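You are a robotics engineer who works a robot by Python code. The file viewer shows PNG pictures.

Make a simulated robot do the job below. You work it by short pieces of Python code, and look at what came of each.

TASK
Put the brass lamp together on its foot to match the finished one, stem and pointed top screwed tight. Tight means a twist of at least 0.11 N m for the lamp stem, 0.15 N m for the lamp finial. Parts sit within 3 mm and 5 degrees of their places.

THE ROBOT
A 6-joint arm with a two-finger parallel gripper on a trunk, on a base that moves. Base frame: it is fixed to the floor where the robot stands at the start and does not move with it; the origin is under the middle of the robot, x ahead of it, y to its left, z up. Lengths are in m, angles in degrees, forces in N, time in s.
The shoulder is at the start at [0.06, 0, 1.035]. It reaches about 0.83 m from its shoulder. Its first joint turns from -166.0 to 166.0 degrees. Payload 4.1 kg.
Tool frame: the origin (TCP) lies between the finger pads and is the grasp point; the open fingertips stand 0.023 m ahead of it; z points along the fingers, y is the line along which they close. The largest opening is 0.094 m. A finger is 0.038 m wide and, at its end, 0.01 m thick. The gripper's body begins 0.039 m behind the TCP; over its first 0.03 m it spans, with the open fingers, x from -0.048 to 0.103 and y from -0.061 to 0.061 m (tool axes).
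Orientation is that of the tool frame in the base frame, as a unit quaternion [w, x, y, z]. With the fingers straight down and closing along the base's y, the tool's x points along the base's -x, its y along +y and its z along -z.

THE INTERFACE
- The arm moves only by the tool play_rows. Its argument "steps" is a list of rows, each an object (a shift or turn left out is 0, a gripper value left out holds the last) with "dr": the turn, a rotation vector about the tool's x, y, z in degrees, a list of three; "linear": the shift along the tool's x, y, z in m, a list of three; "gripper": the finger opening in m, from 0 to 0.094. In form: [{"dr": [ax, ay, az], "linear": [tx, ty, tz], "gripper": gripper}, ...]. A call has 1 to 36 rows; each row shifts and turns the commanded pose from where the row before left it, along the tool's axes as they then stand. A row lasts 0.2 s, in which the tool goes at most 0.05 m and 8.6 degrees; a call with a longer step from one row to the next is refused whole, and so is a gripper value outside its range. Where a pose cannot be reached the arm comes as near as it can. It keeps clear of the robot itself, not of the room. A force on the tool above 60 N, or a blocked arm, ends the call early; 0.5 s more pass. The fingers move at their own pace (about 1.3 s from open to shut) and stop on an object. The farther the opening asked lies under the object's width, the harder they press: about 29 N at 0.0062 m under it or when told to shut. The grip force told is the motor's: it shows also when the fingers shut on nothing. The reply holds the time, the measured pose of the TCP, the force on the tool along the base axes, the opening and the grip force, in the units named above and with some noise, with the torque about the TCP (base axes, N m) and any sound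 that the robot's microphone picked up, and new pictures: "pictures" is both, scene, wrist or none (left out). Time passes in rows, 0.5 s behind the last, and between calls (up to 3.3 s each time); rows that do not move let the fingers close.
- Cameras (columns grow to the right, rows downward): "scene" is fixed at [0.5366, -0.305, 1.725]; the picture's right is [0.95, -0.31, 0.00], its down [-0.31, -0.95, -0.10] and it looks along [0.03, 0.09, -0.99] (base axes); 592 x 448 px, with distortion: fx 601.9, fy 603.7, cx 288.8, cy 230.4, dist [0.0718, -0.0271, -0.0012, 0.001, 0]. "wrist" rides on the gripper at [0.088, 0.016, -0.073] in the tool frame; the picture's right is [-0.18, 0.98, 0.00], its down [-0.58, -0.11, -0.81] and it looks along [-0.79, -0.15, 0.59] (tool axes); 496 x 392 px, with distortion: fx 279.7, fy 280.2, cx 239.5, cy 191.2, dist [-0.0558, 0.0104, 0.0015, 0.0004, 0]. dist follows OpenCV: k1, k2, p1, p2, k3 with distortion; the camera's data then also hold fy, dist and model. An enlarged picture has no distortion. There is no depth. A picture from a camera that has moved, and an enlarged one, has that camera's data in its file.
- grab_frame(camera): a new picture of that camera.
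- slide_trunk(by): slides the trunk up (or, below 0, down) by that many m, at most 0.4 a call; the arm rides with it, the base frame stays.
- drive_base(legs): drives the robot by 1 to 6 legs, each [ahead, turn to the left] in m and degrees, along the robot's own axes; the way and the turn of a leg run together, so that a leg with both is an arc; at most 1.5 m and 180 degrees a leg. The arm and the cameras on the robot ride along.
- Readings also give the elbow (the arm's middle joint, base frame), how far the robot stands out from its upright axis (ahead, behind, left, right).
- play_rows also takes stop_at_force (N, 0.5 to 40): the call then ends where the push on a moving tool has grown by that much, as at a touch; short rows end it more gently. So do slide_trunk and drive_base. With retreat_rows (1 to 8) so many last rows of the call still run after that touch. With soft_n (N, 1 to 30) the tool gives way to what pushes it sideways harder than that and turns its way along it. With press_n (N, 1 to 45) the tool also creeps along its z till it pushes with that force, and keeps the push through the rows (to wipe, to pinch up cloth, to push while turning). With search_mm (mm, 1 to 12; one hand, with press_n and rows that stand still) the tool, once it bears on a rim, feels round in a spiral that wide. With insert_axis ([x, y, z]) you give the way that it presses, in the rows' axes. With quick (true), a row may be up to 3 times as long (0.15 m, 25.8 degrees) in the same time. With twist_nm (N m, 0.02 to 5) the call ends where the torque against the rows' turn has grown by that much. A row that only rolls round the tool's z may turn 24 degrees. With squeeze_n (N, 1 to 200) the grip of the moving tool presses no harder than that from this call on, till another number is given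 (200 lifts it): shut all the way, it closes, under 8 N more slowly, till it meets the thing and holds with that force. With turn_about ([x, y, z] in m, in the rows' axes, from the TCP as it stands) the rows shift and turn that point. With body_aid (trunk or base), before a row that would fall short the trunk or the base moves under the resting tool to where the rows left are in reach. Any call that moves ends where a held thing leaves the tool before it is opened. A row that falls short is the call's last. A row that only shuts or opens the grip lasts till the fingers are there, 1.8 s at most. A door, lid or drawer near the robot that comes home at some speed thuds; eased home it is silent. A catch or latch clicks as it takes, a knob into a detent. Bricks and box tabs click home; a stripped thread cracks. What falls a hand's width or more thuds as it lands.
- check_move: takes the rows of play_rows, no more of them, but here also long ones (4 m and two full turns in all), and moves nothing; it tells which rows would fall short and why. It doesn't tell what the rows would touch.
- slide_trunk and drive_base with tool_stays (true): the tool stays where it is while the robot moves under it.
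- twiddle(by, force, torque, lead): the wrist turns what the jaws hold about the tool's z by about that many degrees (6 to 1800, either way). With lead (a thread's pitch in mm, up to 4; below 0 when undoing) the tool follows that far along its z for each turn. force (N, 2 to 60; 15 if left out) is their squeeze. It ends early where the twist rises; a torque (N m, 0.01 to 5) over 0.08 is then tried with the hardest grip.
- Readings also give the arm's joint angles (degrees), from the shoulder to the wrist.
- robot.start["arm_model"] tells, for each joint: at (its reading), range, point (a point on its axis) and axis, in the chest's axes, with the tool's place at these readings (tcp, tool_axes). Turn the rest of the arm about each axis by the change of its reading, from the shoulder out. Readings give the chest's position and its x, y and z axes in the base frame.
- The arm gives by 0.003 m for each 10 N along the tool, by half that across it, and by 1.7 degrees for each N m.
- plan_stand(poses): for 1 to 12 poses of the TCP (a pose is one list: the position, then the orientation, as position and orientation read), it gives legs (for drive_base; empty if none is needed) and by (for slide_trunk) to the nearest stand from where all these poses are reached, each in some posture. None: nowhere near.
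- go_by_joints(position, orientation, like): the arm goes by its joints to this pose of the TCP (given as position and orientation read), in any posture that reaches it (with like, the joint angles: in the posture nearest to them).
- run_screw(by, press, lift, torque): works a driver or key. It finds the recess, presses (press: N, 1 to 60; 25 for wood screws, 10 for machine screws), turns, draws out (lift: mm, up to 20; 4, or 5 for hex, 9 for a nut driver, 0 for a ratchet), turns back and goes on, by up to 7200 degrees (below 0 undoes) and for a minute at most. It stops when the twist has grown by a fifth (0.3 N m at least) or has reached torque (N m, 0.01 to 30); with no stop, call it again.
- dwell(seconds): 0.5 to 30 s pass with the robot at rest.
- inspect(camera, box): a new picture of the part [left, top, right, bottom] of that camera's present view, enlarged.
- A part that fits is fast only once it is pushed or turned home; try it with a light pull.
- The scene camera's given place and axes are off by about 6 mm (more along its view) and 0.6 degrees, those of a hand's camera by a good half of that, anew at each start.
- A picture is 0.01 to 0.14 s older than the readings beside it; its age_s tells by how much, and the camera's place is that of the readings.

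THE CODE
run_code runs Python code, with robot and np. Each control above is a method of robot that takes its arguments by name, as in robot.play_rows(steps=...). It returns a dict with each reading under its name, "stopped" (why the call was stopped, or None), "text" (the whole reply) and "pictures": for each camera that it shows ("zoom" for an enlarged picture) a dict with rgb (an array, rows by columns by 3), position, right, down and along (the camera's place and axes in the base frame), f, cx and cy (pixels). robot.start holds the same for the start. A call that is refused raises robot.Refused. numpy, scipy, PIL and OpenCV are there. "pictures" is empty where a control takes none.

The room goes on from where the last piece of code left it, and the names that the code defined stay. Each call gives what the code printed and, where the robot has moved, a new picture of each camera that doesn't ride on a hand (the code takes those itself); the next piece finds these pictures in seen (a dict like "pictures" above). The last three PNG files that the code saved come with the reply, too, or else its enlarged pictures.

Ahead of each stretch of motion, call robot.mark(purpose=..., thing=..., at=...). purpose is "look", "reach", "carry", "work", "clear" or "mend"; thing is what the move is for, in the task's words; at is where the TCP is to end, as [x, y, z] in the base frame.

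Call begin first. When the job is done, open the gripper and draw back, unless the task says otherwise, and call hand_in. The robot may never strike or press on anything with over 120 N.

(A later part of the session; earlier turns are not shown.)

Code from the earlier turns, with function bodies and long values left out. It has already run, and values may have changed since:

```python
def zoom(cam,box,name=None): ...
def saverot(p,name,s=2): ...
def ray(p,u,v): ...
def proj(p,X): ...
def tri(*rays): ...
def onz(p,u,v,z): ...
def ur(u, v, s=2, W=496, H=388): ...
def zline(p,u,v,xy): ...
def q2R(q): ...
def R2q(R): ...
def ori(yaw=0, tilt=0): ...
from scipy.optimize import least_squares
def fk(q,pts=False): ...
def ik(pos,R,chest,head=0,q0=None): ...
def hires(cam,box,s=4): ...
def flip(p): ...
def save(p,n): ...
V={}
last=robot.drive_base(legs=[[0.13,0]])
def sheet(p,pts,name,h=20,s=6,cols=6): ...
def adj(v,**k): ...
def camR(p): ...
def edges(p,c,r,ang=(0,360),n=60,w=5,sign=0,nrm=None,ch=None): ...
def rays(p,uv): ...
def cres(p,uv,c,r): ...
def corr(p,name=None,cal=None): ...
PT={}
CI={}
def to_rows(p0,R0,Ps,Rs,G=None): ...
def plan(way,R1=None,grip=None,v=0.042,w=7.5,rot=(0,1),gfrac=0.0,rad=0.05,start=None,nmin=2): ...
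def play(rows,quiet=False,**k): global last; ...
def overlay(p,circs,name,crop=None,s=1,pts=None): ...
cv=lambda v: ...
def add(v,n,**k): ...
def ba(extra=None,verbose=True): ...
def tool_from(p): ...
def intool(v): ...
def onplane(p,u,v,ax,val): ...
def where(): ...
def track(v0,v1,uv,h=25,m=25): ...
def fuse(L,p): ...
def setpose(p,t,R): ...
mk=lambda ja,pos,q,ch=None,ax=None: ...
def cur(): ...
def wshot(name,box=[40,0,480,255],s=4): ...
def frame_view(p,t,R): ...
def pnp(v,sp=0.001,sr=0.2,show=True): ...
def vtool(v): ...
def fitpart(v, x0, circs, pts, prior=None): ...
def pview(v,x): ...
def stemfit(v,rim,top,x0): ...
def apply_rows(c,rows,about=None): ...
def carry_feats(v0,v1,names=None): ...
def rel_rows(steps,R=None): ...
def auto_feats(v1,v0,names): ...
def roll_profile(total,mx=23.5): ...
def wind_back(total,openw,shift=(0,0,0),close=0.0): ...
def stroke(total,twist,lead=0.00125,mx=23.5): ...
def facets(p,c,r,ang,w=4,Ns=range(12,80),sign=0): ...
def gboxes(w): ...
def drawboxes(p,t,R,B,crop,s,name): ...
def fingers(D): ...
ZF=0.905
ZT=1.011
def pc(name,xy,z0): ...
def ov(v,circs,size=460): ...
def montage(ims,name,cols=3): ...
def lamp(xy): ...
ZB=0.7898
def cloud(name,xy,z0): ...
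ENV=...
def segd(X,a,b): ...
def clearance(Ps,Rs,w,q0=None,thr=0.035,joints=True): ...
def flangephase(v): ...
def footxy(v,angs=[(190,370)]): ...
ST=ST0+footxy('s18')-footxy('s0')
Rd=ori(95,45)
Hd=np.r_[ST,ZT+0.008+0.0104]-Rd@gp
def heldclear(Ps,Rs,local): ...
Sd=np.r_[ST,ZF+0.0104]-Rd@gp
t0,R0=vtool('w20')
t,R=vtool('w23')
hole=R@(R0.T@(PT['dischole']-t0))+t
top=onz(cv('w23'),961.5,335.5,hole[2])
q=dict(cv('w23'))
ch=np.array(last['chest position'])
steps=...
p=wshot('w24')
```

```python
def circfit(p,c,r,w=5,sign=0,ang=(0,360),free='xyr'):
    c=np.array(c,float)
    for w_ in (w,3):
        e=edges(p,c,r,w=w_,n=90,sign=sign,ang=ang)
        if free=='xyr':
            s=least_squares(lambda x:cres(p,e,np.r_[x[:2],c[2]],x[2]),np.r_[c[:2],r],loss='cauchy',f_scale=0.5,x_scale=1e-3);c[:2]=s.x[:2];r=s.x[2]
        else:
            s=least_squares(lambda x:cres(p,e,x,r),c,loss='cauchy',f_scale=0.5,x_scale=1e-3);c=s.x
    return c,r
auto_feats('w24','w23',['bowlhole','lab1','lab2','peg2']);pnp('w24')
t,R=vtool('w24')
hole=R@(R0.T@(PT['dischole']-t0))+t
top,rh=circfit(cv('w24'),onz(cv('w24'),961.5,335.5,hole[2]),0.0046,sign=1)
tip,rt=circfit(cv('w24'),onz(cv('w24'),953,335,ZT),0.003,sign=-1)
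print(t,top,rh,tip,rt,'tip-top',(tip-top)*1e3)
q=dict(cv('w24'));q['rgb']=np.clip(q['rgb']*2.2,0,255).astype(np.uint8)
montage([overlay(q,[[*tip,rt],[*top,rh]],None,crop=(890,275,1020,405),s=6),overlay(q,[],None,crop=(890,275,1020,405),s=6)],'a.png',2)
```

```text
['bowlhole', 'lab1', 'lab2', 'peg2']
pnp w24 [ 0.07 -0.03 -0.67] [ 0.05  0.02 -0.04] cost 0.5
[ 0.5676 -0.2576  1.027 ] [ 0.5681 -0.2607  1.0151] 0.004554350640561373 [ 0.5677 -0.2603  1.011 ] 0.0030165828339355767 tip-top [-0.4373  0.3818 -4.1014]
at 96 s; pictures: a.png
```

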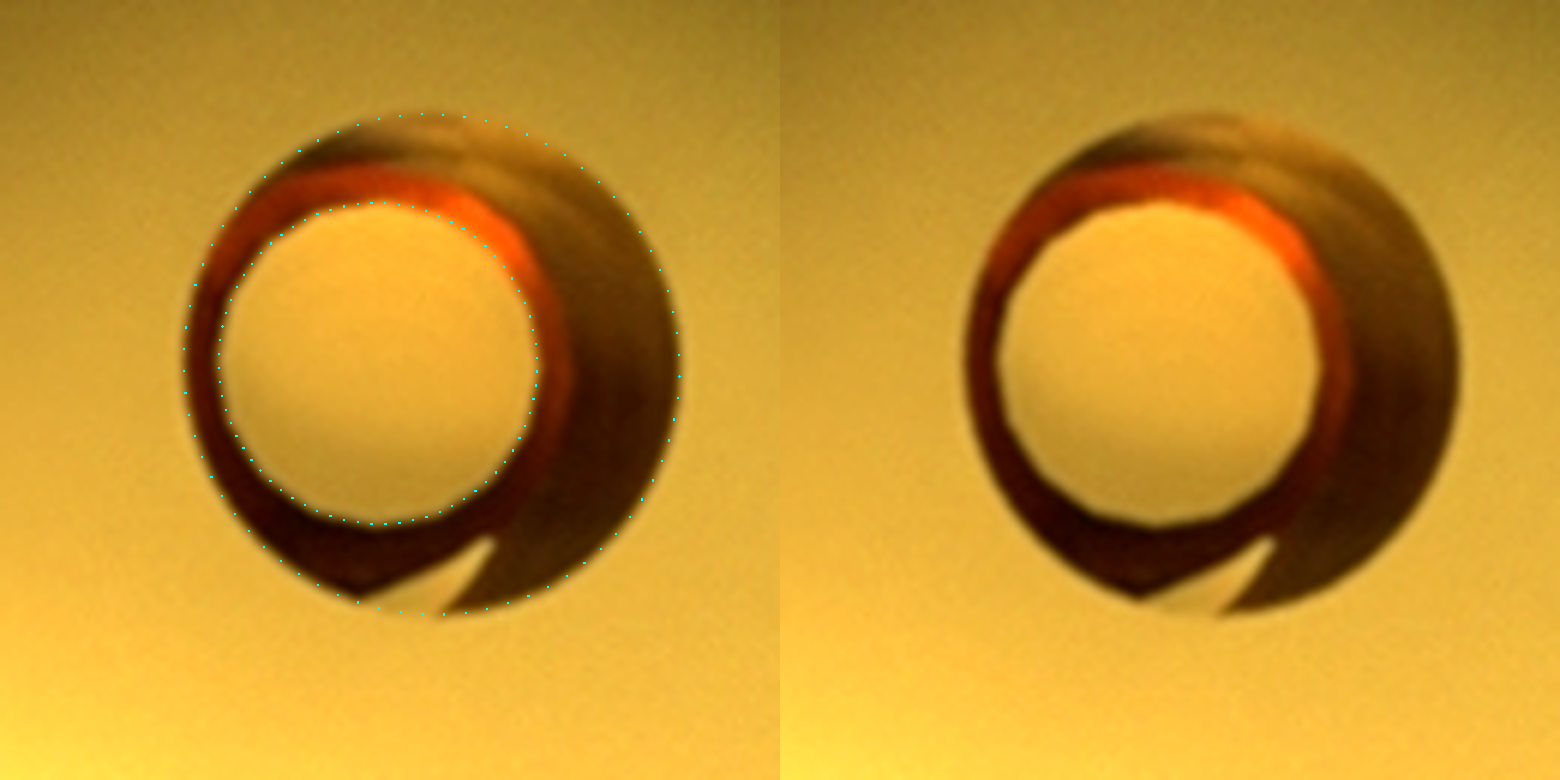

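```python
steps=[([-0.0004,0.0004,-0.0005],),([0,0,-0.001],),([0,0,-0.0015],),([0,0,-0.003],)]+[([0,0,-0.005],)]*16+[([0,0,-0.003],)]+[([0,0,-0.002],)]*5
play(rel_rows(steps),stop_at_force=6);where();print(Sd)
p=wshot('w25');save(p,'a.png')
```

```text
clock: 101.8
position: [0.5679, -0.2568, 0.9349]
orientation: [0.257, 0.681, -0.624, 0.284]
wrist_force: [0.8, 0.0, -0.2]
ft_torque: [-0.04, -0.02, 0.02]
width: 0.0557
grasp_force: 28.9
joint angles: [19.8, 23.3, 0.0, 119.5, -73.7, 41.9, -54.8]
joints allow a turn about the tool's z of: [220.0, -110.0]
chest position: [0.1298, 0.0002, 1.0357]
stopped in row 26: the force on the tool changed by as much as was asked; the commanded pose now lies on the row's line, as far along as the tool got
TCP [ 0.5674 -0.2572  0.936 ] z-axis [ 0.0651 -0.7047 -0.7065] yaw 95.08
[ 0.5679 -0.2575  0.9366]
at 102 s; pictures: scene, a.png
```

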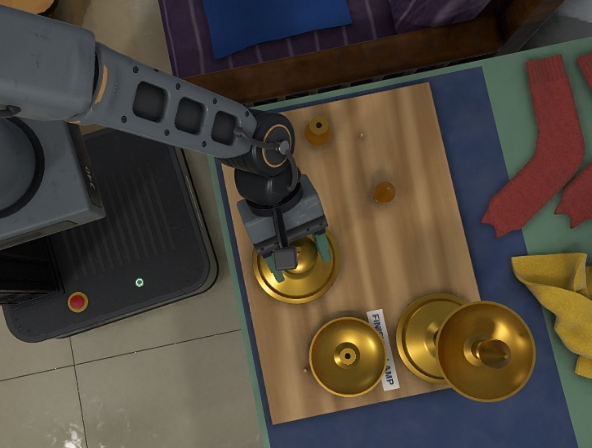

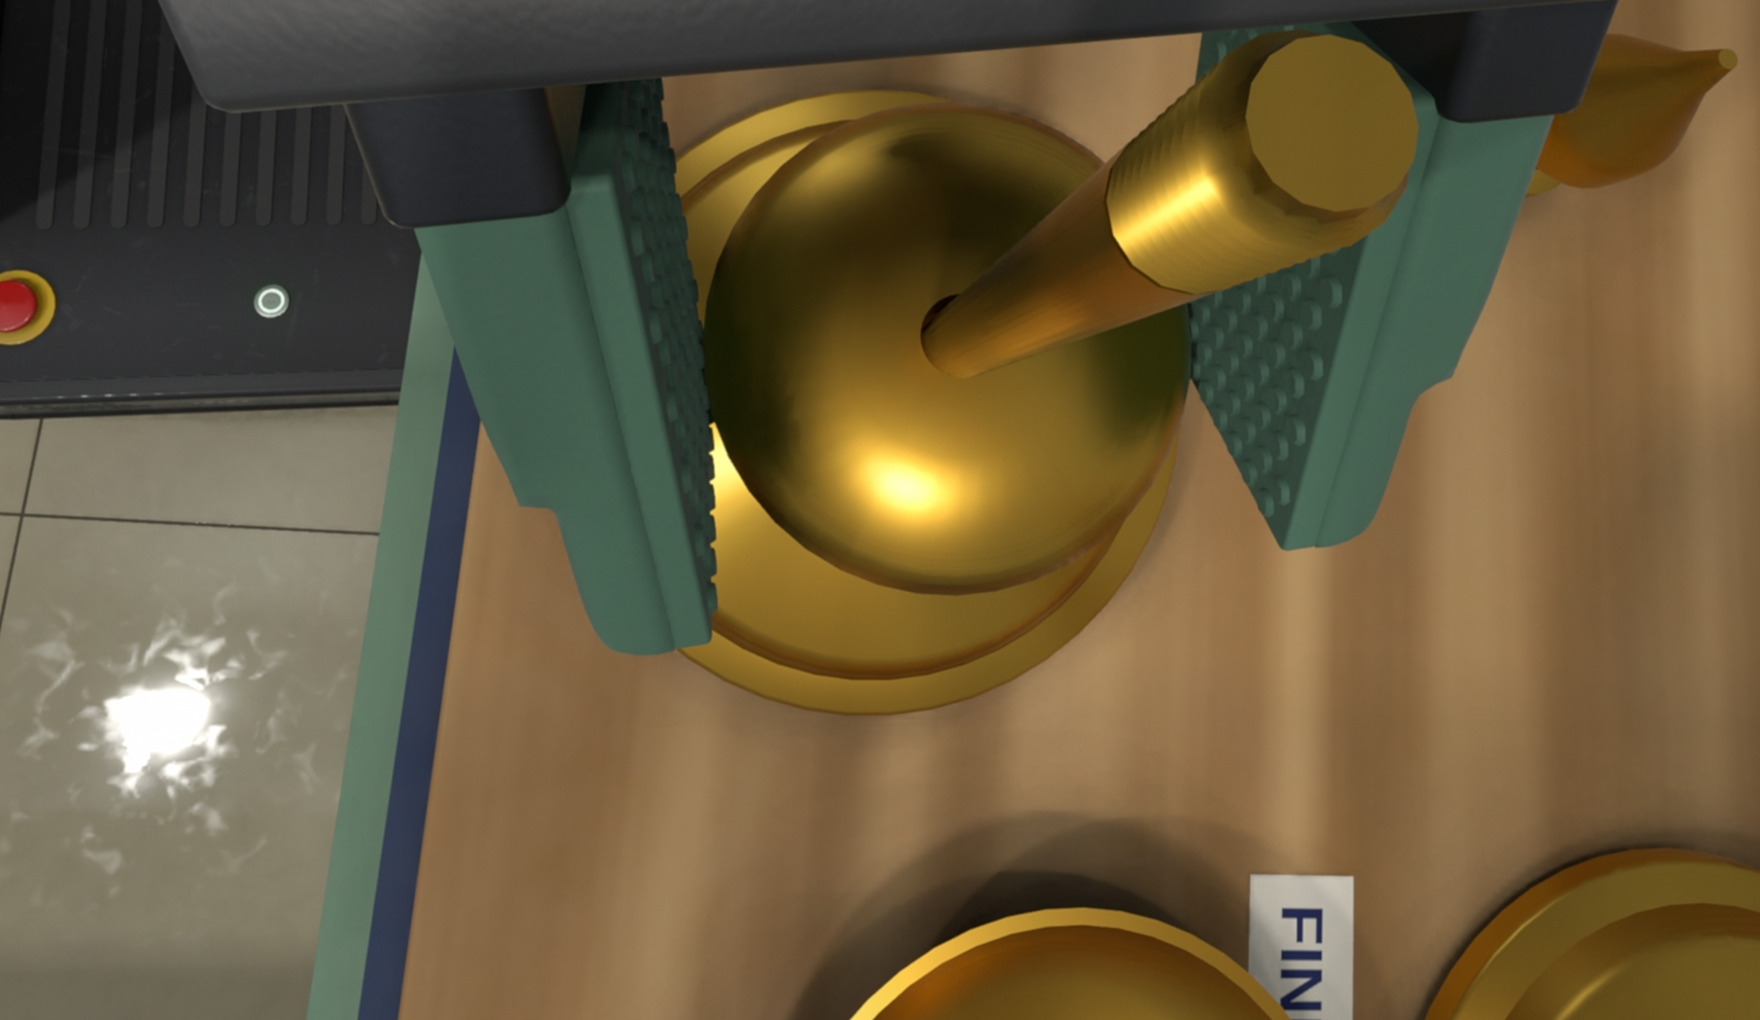

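```python
ENV['disc']=cloud('disc',ST,ZF)
VX=CI['vasetop'][:2];gv=np.array([-0.009,0,0.013]);Gv=np.r_[VX,ZB+0.018]-Rd@gv
t,R=cur()
rows=plan([t+[0.005,0.075,0.004],Gv+[-0.004,-0.004,0.085],Gv],Rd,v=0.03,start=(t,R),rad=[0.04,0.045])
for i,r in enumerate(rows): r['gripper']=0.08 if i<len(rows)-3 else 0.06
print(len(rows));clearance(plan.Ps,plan.Rs,[r['gripper'] for r in rows]);print(robot.check_move(steps=rows)['text'])
robot.mark(purpose='clear',thing='lamp disc',at=[float(x) for x in t])
play([dict(gripper=0.072)],quiet=True)
robot.mark(purpose='reach',thing='lamp pear-shaped bead',at=[float(x) for x in Gv])
play(rows+[{}]);where();print(Gv)
p=wshot('w26')
overlay(cv('w26'),[pc('vase',VX,ZB)[3],CI['vasetop']],'a.png')
```

```text
12
{'board': (0.0046, 'fL', 11), 'stem': (0.0241, 'fL', 0), 'rod': (0.0186, 'rail', 0), 'vase': (0.0092, 'fR', 10), 'disc': (0.0114, 'fL', 0)}
end joints [ -5.4  48.1   0.  100.6 -62.2  53.1 -40.6] max step [4.2 4.4 0.  4.1 2.5 2.3 3. ]
every row is in reach
clock: 105.2
position: [0.662, -0.0792, 0.8227]
orientation: [0.26, 0.68, -0.625, 0.283]
wrist_force: [0.0, 0.0, 0.1]
ft_torque: [-0.06, -0.04, -0.01]
width: 0.0594
grasp_force: 0.0
joint angles: [-5.7, 48.1, 0.0, 100.6, -62.2, 53.3, -40.3]
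joints allow a turn about the tool's z of: [210.0, -130.0]
chest position: [0.1299, 0.0002, 1.0357]
TCP [ 0.6611 -0.0793  0.823 ] z-axis [ 0.0604 -0.7067 -0.705 ] yaw 94.85
[ 0.6612 -0.08    0.8234]
at 105 s; pictures: scene, a.png
```

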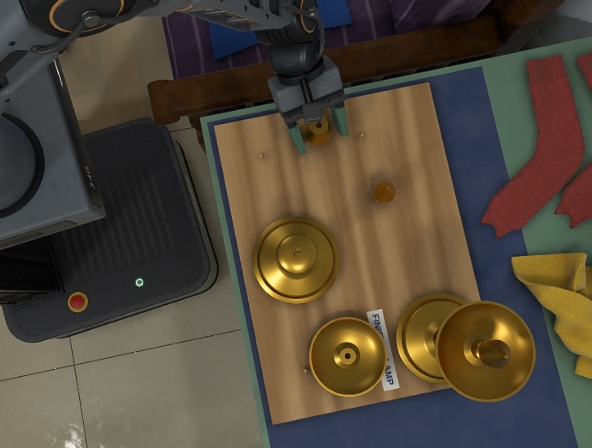

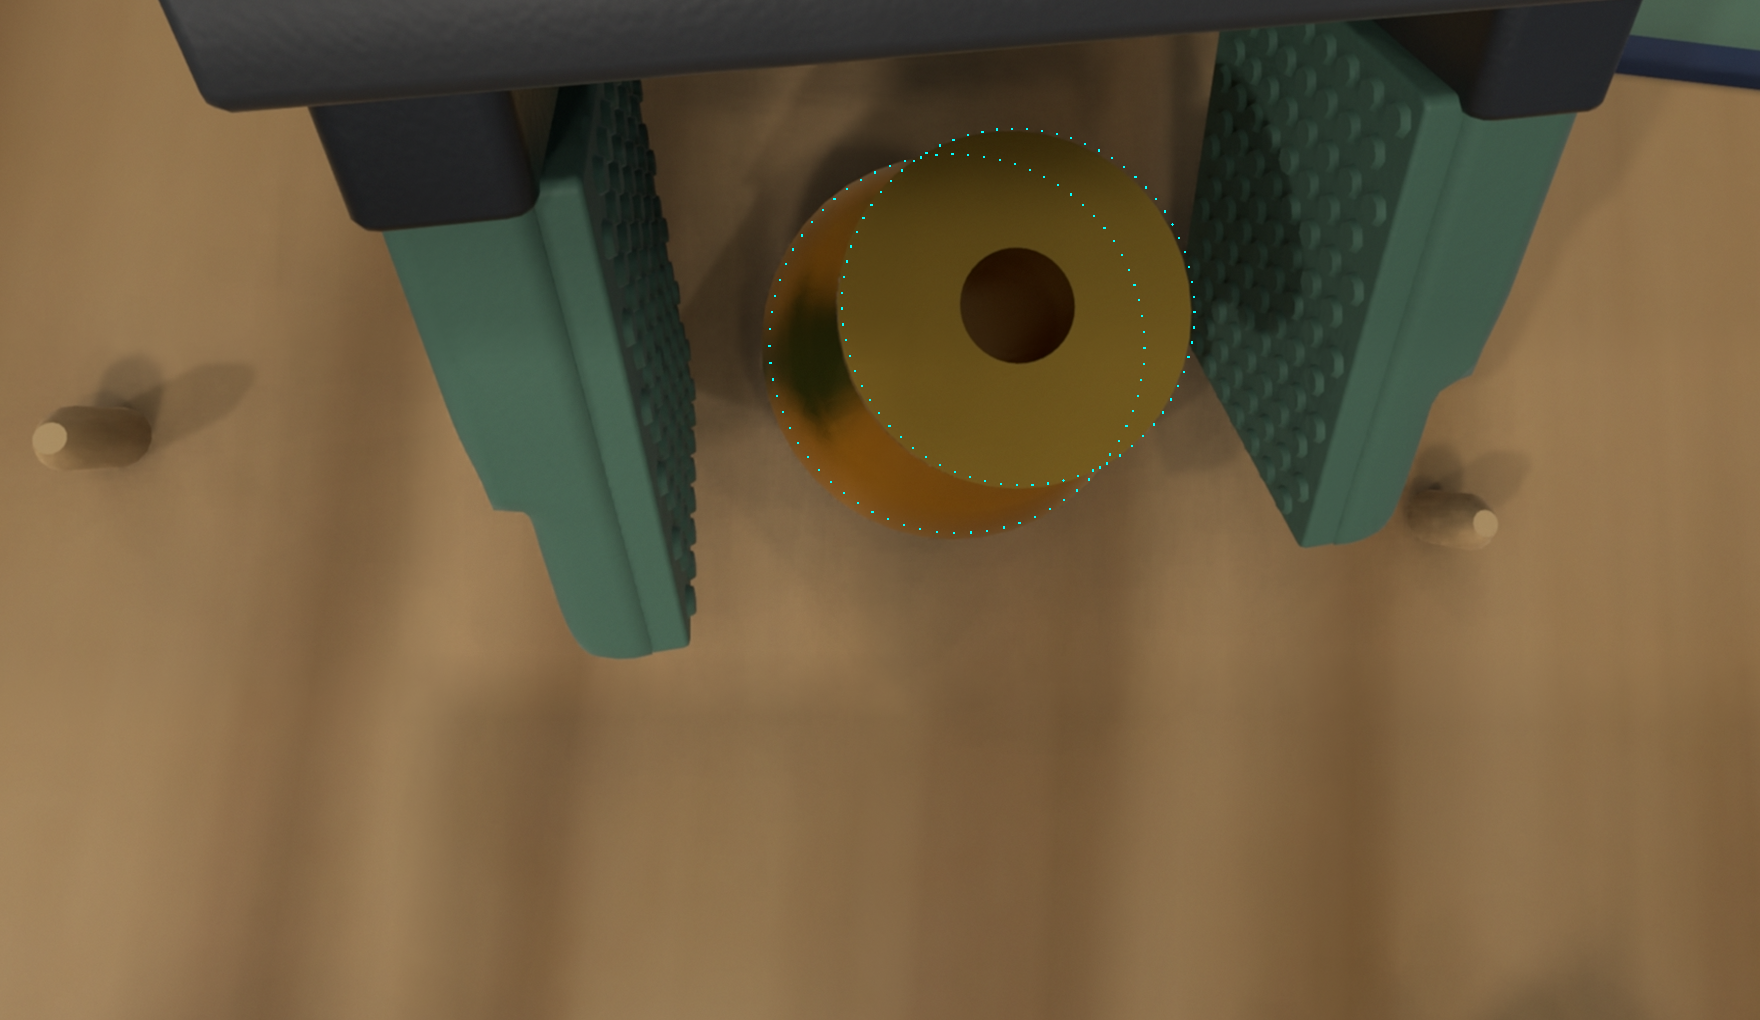

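```python
V['s26']=hires('scene',[245,205,350,310],6)
print('foot',footxy('s26'),'tip',circfit(cv('s26'),np.r_[ST,ZT],0.003,w=4,sign=-1),'tip before',circfit(cv('s18'),np.r_[ST,ZT],0.003,w=4,sign=-1))
play([dict(gripper=0.0),{}],quiet=True);print(last['width'],last['grasp_force'],last['wrist_force'])
t,R=cur()
if 0.038<last['width']<0.044:
    robot.mark(purpose='carry',thing='lamp pear-shaped bead',at=[float(x) for x in np.r_[ST,ZF+0.02+0.018]-Rd@gv])
    L=t+[-0.002,-0.003,0.033]
    play(plan([t+[0,0,0.025],L],Rd,v=0.014,rad=0.006,start=(t,R)));CMD=(L,Rd);where()
p=wshot('w27');save(p,'a.png');save(V['s26'],'b.png')
```

```text
foot [ 0.5683 -0.2602] tip (array([ 0.568 , -0.2604,  1.011 ]), np.float64(0.0030084064659303467)) tip before (array([ 0.5679, -0.2604,  1.011 ]), np.float64(0.0030071630606356907))
0.0414 28.7 [0.9, -0.3, 1.2]
clock: 108.1
position: [0.6598, -0.0832, 0.8562]
orientation: [0.258, 0.681, -0.625, 0.281]
wrist_force: [0.3, -0.3, -3.0]
ft_torque: [0.03, 0.01, 0.0]
width: 0.0414
grasp_force: 28.6
joint angles: [-5.3, 43.0, 0.0, 102.3, -60.0, 54.4, -44.4]
joints allow a turn about the tool's z of: [210.0, -120.0]
chest position: [0.13, 0.0001, 1.0357]
TCP [ 0.6595 -0.0826  0.8566] z-axis [ 0.0601 -0.7021 -0.7096] yaw 94.92
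at 108 s; pictures: scene, a.png, b.png
```

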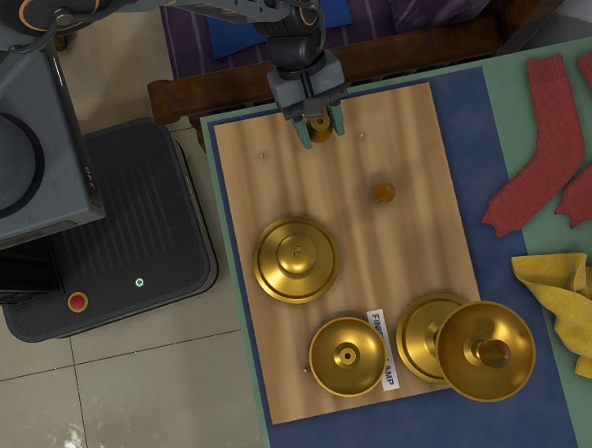

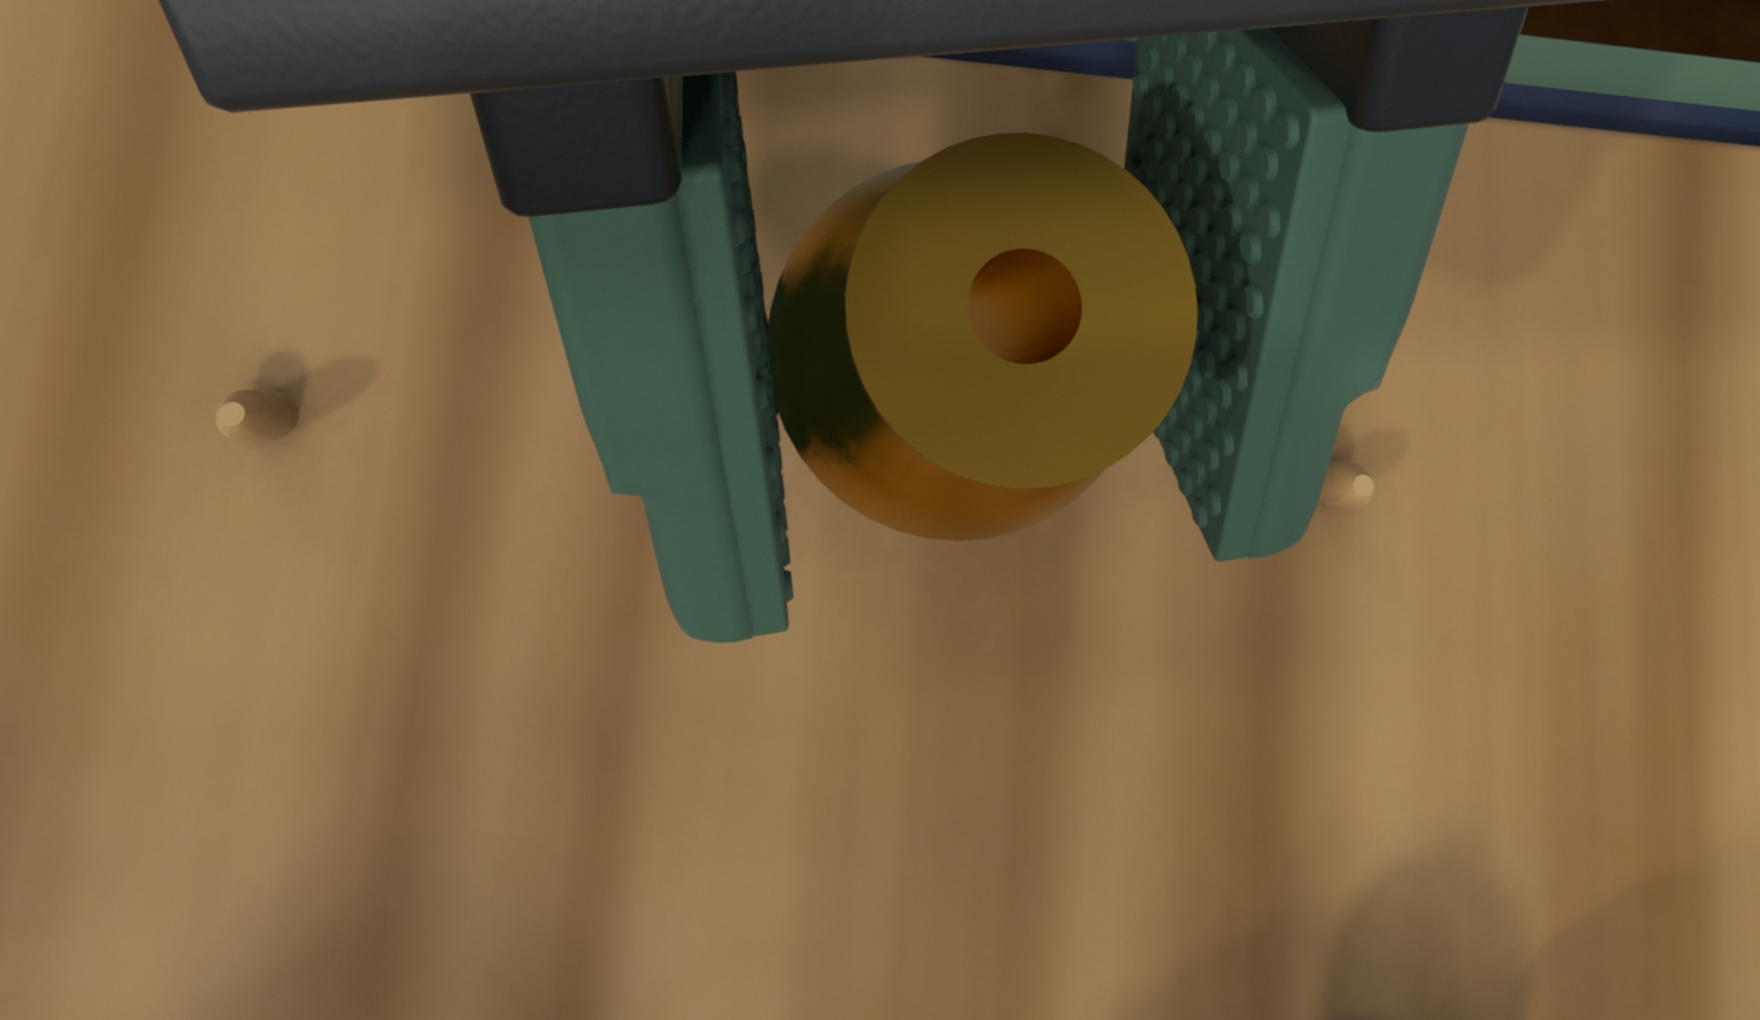

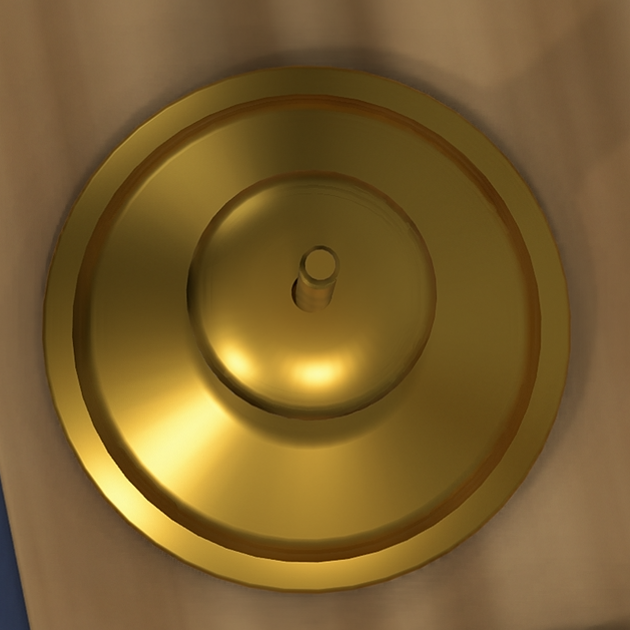

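```python
TIP=np.array([0.56785,-0.26035])
def vasefit(v,uvt=(1021,309),uvb=(957,348)):
    p=cv(v);t,R=vtool(v)
    top,_=circfit(p,onz(p,*uvt,t[2]+0.023),0.014,w=9,free='xyz')
    b,rb=circfit(p,onz(p,*uvb,top[2]-0.0345),0.021,w=9,ang=(115,310))
    return top,b,rb,t,R
top0,b0,rb0,t0,R0=vasefit('w26',(1014,308),(953,347));top,b,rb,t,R=vasefit('w27')
print(top0,b0,rb0);print(top,b,rb)
VB=(b0-top0)[:2]
def vaseaxis(v):
    top,b,rb,t,R=vasefit(v);d=b-top;d[:2]-=VB;d/=np.linalg.norm(d);bot=top+d*0.056
    print(v,'top',top,'bottom',bot,'down axis',d,'tool bottom',R.T@(bot-t));return R.T@(bot-t),R.T@d,bot,d
bl,dl,_,_=vaseaxis('w27');print('axis at Rd',Rd@dl)
ENV.pop('vase',None)
Hv=np.r_[TIP,ZT+0.003]-Rd@bl+[0.0007,-0.0003,0.0015]
loc=(cloud('vase',VX,ZB)[::5]-Gv)@Rd
rows=plan([[0.635,-0.13,0.98],[0.595,-0.205,1.09],Hv+[0,0,0.038],Hv+[0,0,0.004]],Rd,v=0.032,start=(t+[0,0,0.0005],R),rad=[0.06,0.05,0.03])
q=clearance(plan.Ps,plan.Rs,0.042);heldclear(plan.Ps,plan.Rs,loc)
rows+=rel_rows([([0,0,-0.0025],),([0,0,-0.0015],)],Rd)
```

```text
[ 0.661  -0.0831  0.8465] [ 0.6608 -0.0832  0.812 ] 0.020727025218499954
[ 0.6601 -0.0865  0.8797] [ 0.6598 -0.0866  0.8452] 0.020696830190924803
w27 top [ 0.6601 -0.0865  0.8797] bottom [ 0.6598 -0.0865  0.8238] down axis [-0.006   0.0006 -1.    ] tool bottom [-0.0204  0.0001  0.0261]
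axis at Rd [-0.0052 -0.0028 -1.    ]
{'rod': (0.0207, 'fL', 12)}
end joints [ 19.9  10.3   0.  113.9 -56.9  50.1 -78.6] max step [4.3 4.6 0.  2.1 2.5 3.8 4.8]
held {'rod': [177, 163, 148, 135, 120, 103, 85, 69, 59, 50, 37, 17, 11]}
at 108 s; pictures: none, as the robot has not moved
```

```python
play(rows+[{}]);where();print(Hv)
p=wshot('w28');auto_feats('w28','w22',['bowlhole','lab1','lab2','peg2']);pnp('w28')
_,_,bot,d=vaseaxis('w28');print('offset mm',(TIP-bot[:2])*1e3,bot[2]-ZT)
save(p,'a.png')
```

```text
clock: 111.4
position: [0.5688, -0.2571, 1.0475]
orientation: [0.26, 0.68, -0.624, 0.285]
wrist_force: [-0.4, -0.7, -2.9]
ft_torque: [0.01, 0.03, -0.03]
width: 0.0414
grasp_force: 28.7
joint angles: [19.7, 10.6, 0.0, 114.4, -57.9, 49.6, -77.3]
joints allow a turn about the tool's z of: [250.0, -90.0]
chest position: [0.13, 0.0001, 1.0357]
TCP [ 0.5679 -0.2572  1.0476] z-axis [ 0.0626 -0.7083 -0.7031] yaw 94.97
[ 0.5683 -0.2567  1.0484]
['bowlhole', 'lab1', 'lab2', 'peg2']
pnp w28 [ 0.27  0.02 -0.74] [ 0.07 -0.03 -0.01] cost 0.5
w28 top [ 0.5687 -0.2609  1.0701] bottom [ 0.5686 -0.2613  1.0141] down axis [-0.0018 -0.0066 -1.    ] tool bottom [-0.0204  0.      0.0261]
offset mm [-0.7008  0.9643] 0.0030749976218980013
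at 111 s; pictures: scene, a.png
```

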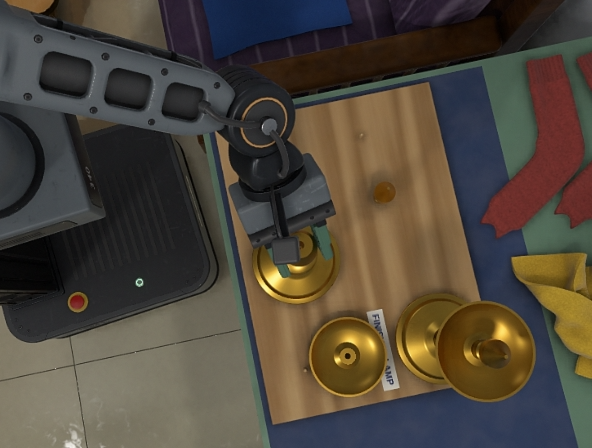

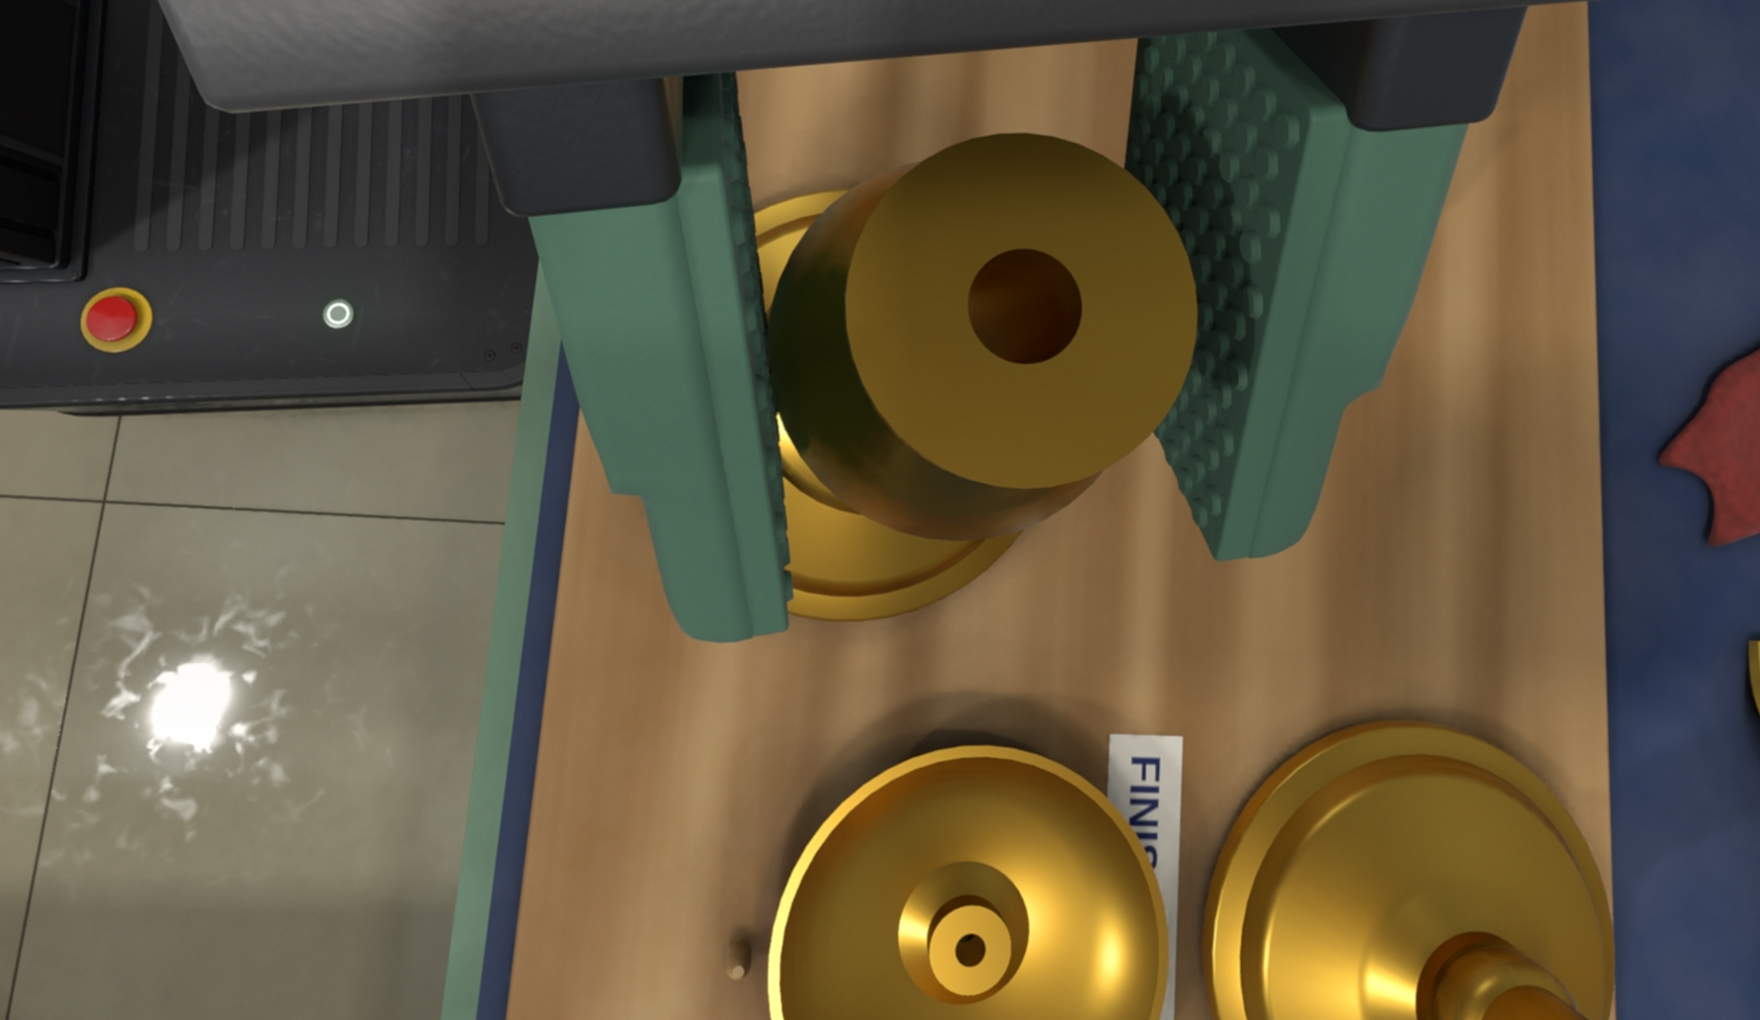

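```python
q0=np.array(last['joint angles']);a,b=fk(q0);a2,b2=fk(q0+[0,-0.15,0,0,0.4,0,-0.3]);drift=(a2+b2@bl)-(a+b@bl);print('drift',drift*1e3)
c=(TIP-bot[:2])-0.7*drift[:2];print(c*1e3)
steps=[([c[0],c[1],-0.0007],),([0,0,-0.001],),([0,0,-0.0015],),([0,0,-0.002],),([0,0,-0.003],),([0,0,-0.003],),([0,0,-0.002],),([0,0,-0.001],)]
play(rel_rows(steps),stop_at_force=4.5);where()
p=wshot('w29');auto_feats('w29','w24',['bowlhole','lab1','lab2','peg2']);pnp('w29')
_,_,bot,d=vaseaxis('w29');print('offset mm',(TIP-bot[:2])*1e3,bot[2]-ZT)
save(p,'a.png')
```

```text
drift [-0.2682  0.7746  0.4893]
[-0.513  0.422]
clock: 113.5
position: [0.5684, -0.2554, 1.032]
orientation: [0.259, 0.68, -0.624, 0.285]
wrist_force: [-0.9, -0.6, -2.5]
ft_torque: [0.03, 0.01, 0.01]
width: 0.0414
grasp_force: 29.0
joint angles: [19.5, 11.8, 0.0, 115.7, -59.7, 48.4, -74.4]
joints allow a turn about the tool's z of: [240.0, -90.0]
chest position: [0.13, 0.0001, 1.0357]
TCP [ 0.5676 -0.2557  1.0326] z-axis [ 0.0634 -0.7082 -0.7032] yaw 94.99
['bowlhole', 'lab1', 'lab2', 'peg2']
pnp w29 [ 0.01  0.04 -0.28] [0.03 0.02 0.01] cost 0.2
w29 top [ 0.5682 -0.2594  1.0555] bottom [ 0.5681 -0.2598  0.9995] down axis [-0.0015 -0.007  -1.    ] tool bottom [-0.0204 -0.      0.0261]
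offset mm [-0.2287 -0.5842] -0.0114959442706275
at 114 s; pictures: scene, a.png
```

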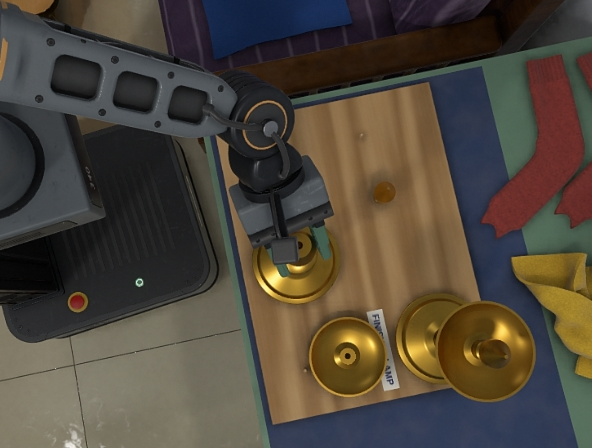

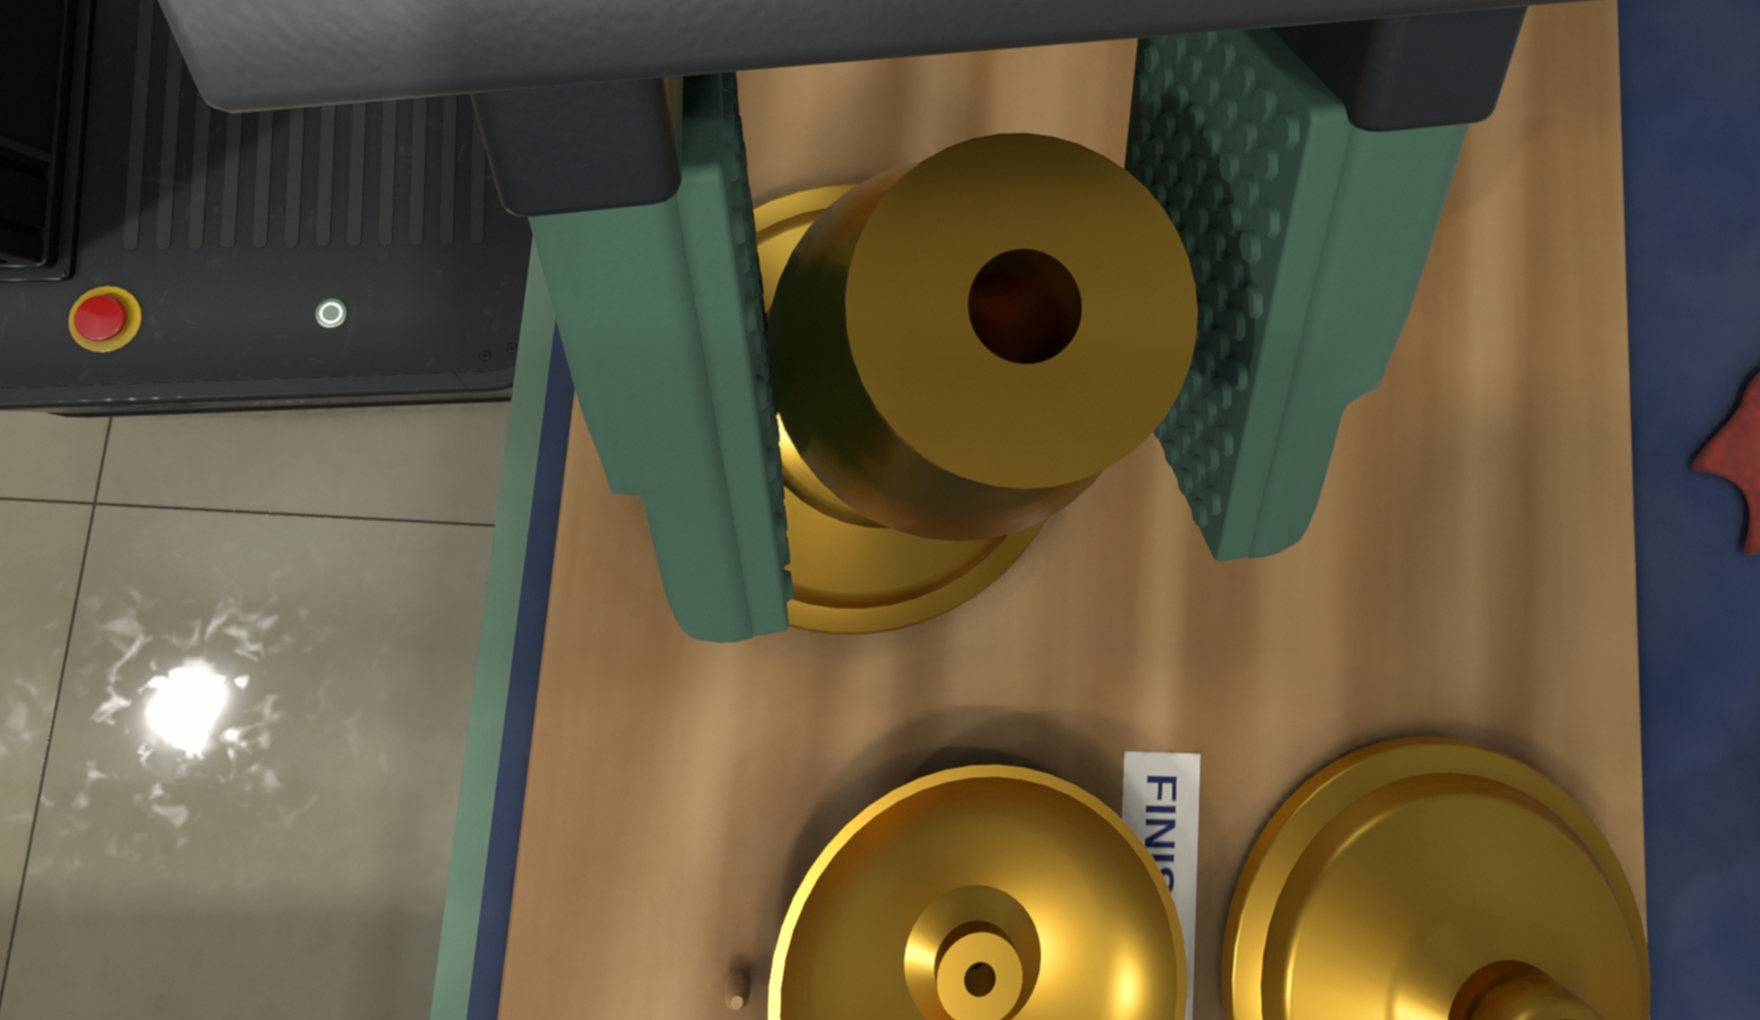

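```python
steps=[([-0.0002,-0.0008,-0.0006],[0.25,0,0]),([0,0,-0.001],),([0,0,-0.0015],),([0,0,-0.002],),([0,0,-0.003],)]+[([0,0,-0.005],)]*12+[([0,0,-0.003],)]+[([0,0,-0.002],)]*6
play(rel_rows(steps),stop_at_force=6);where()
p=wshot('w30');save(p,'a.png')
t,R=cur();print('bottom z',(t+R@bl)[2],'seat',ZF+0.02)
```

```text
clock: 118.7
position: [0.5687, -0.256, 0.9574]
orientation: [0.255, 0.681, -0.626, 0.283]
wrist_force: [-0.1, 0.6, -2.4]
ft_torque: [0.0, 0.0, 0.02]
width: 0.0414
grasp_force: 29.1
joint angles: [19.8, 20.4, 0.0, 119.0, -69.8, 42.8, -59.7]
joints allow a turn about the tool's z of: [230.0, -110.0]
chest position: [0.13, 0.0001, 1.0356]
stopped in row 24: the force on the tool changed by as much as was asked; the commanded pose now lies on the row's line, as far along as the tool got
TCP [ 0.568  -0.2563  0.9575] z-axis [ 0.0651 -0.7012 -0.71  ] yaw 94.99
bottom z 0.9246333406469285 seat 0.925
at 119 s; pictures: scene, a.png
```

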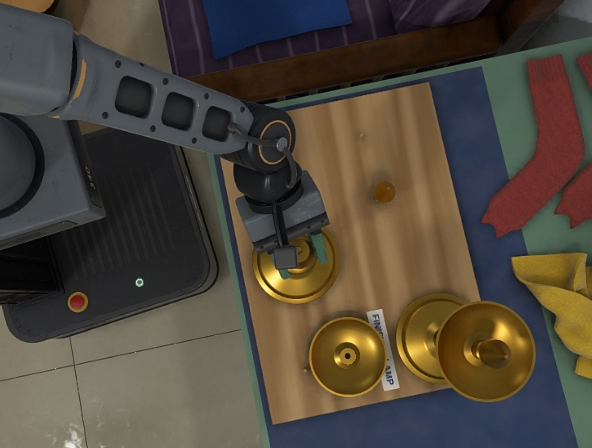

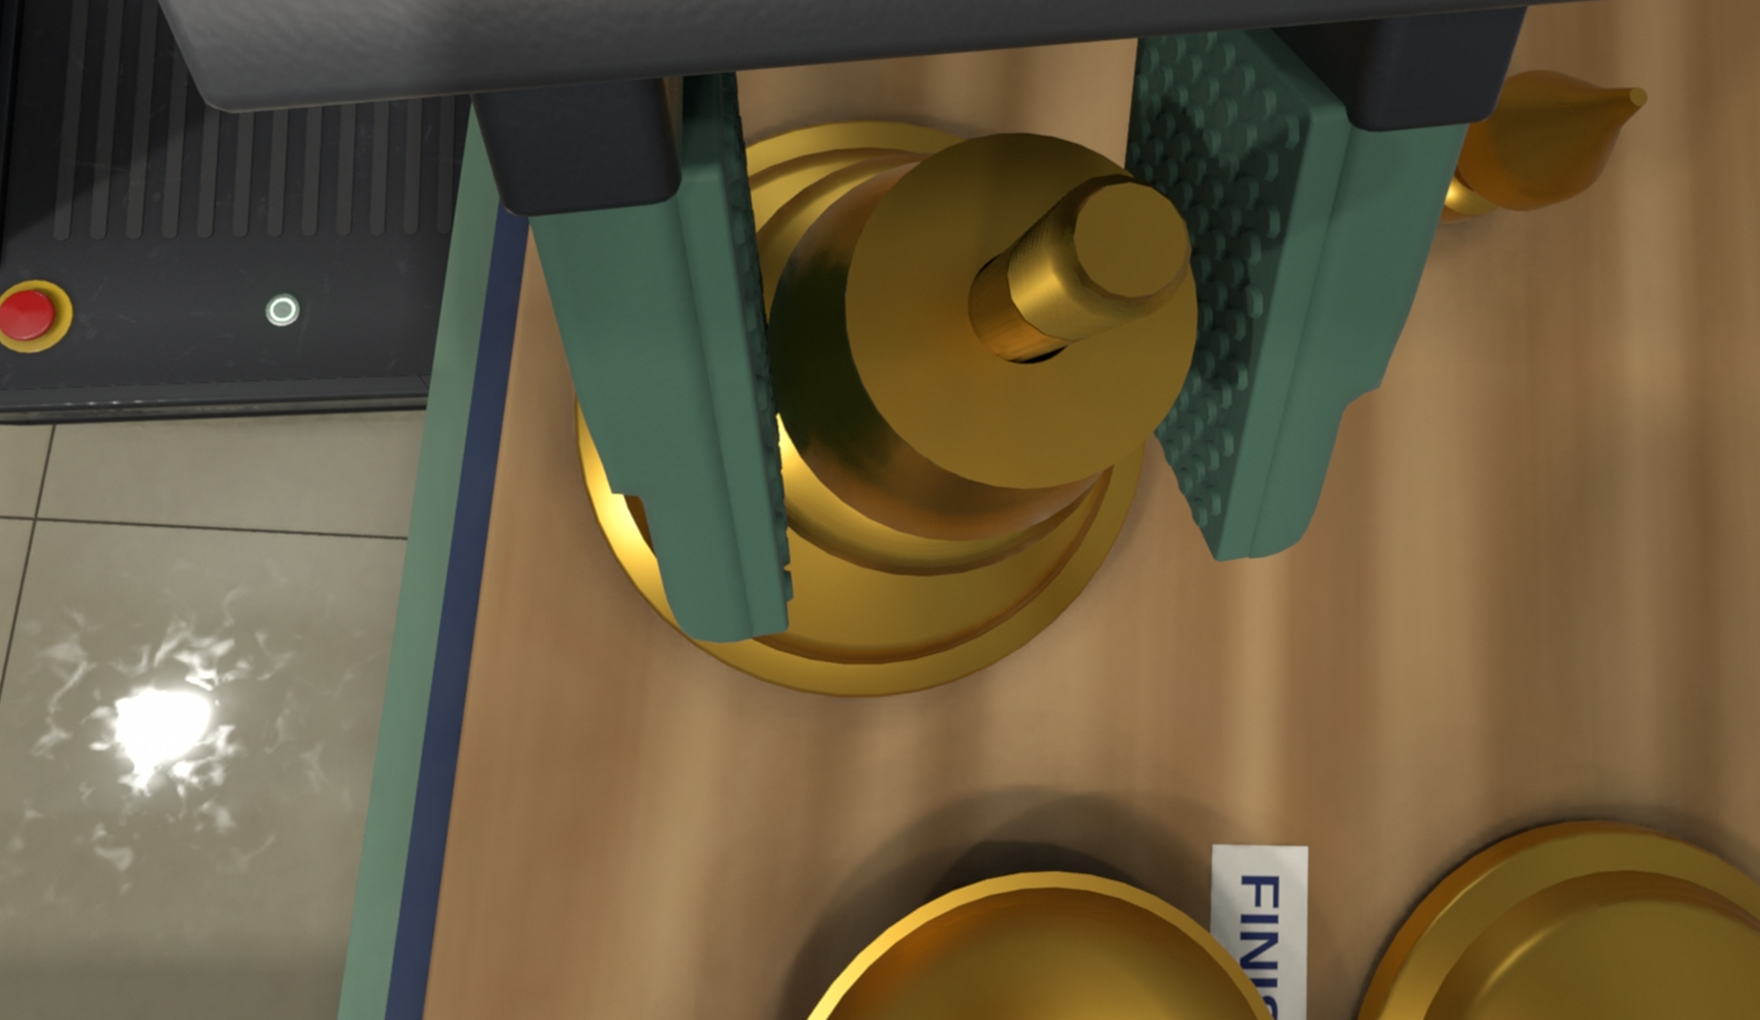

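```python
BX=CI['boss'][:2]
cs=[[*BX,ZB+0.016,0.012],[*BX,ZB+0.009,0.012],[*BX,ZB+0.004,0.020]]
montage([ov(v,cs,700) for v in ('w2','w17')],'a.png',2)
ENV['vase']=cloud('vase',ST,ZF+0.02)
Rb=ori(95,0);Gb=np.r_[BX,ZB+0.0095+0.023]
t,R=cur()
rows=plan([t+[0,0.004,0.10],[0.575,-0.34,1.075],Gb+[-0.004,0.0,0.16],Gb+[0,0,0.022]],Rb,v=0.04,start=(t,R),rad=[0.03,0.05,0.06],rot=(0.17,0.6))
for i,r in enumerate(rows): r['gripper']=0.06 if i<6 else 0.034
print(len(rows));q=clearance(plan.Ps,plan.Rs,[r['gripper'] for r in rows],thr=0.05);print(robot.check_move(steps=rows)['text'])
clearance([Gb],[Rb],0.034,q,thr=0.05)
```

```text
18
{'board': (0.0325, 'fL', 17), 'stem': (0.033, 'fL', 0), 'rod': (0.0125, 'rail', 0), 'bowl': (0.0226, 'fR', 17), 'model': (0.0323, 'rail', 12), 'disc': (0.0143, 'fL', 0), 'vase': (0.0092, 'fL', 0)}
end joints [  46.1   57.5    0.    65.3    0.    57.3 -141.1] max step [ 5.3  7.   0.   8.2 12.4  6.2 14.7]
every row is in reach
{'board': (0.0105, 'fL', 0), 'bowl': (0.0049, 'fR', 0), 'model': (0.0349, 'wrist', 0)}
end joints [  46.1   59.8    0.    64.9    0.    55.3 -141.1] max step
at 119 s; pictures: scene, a.png
```

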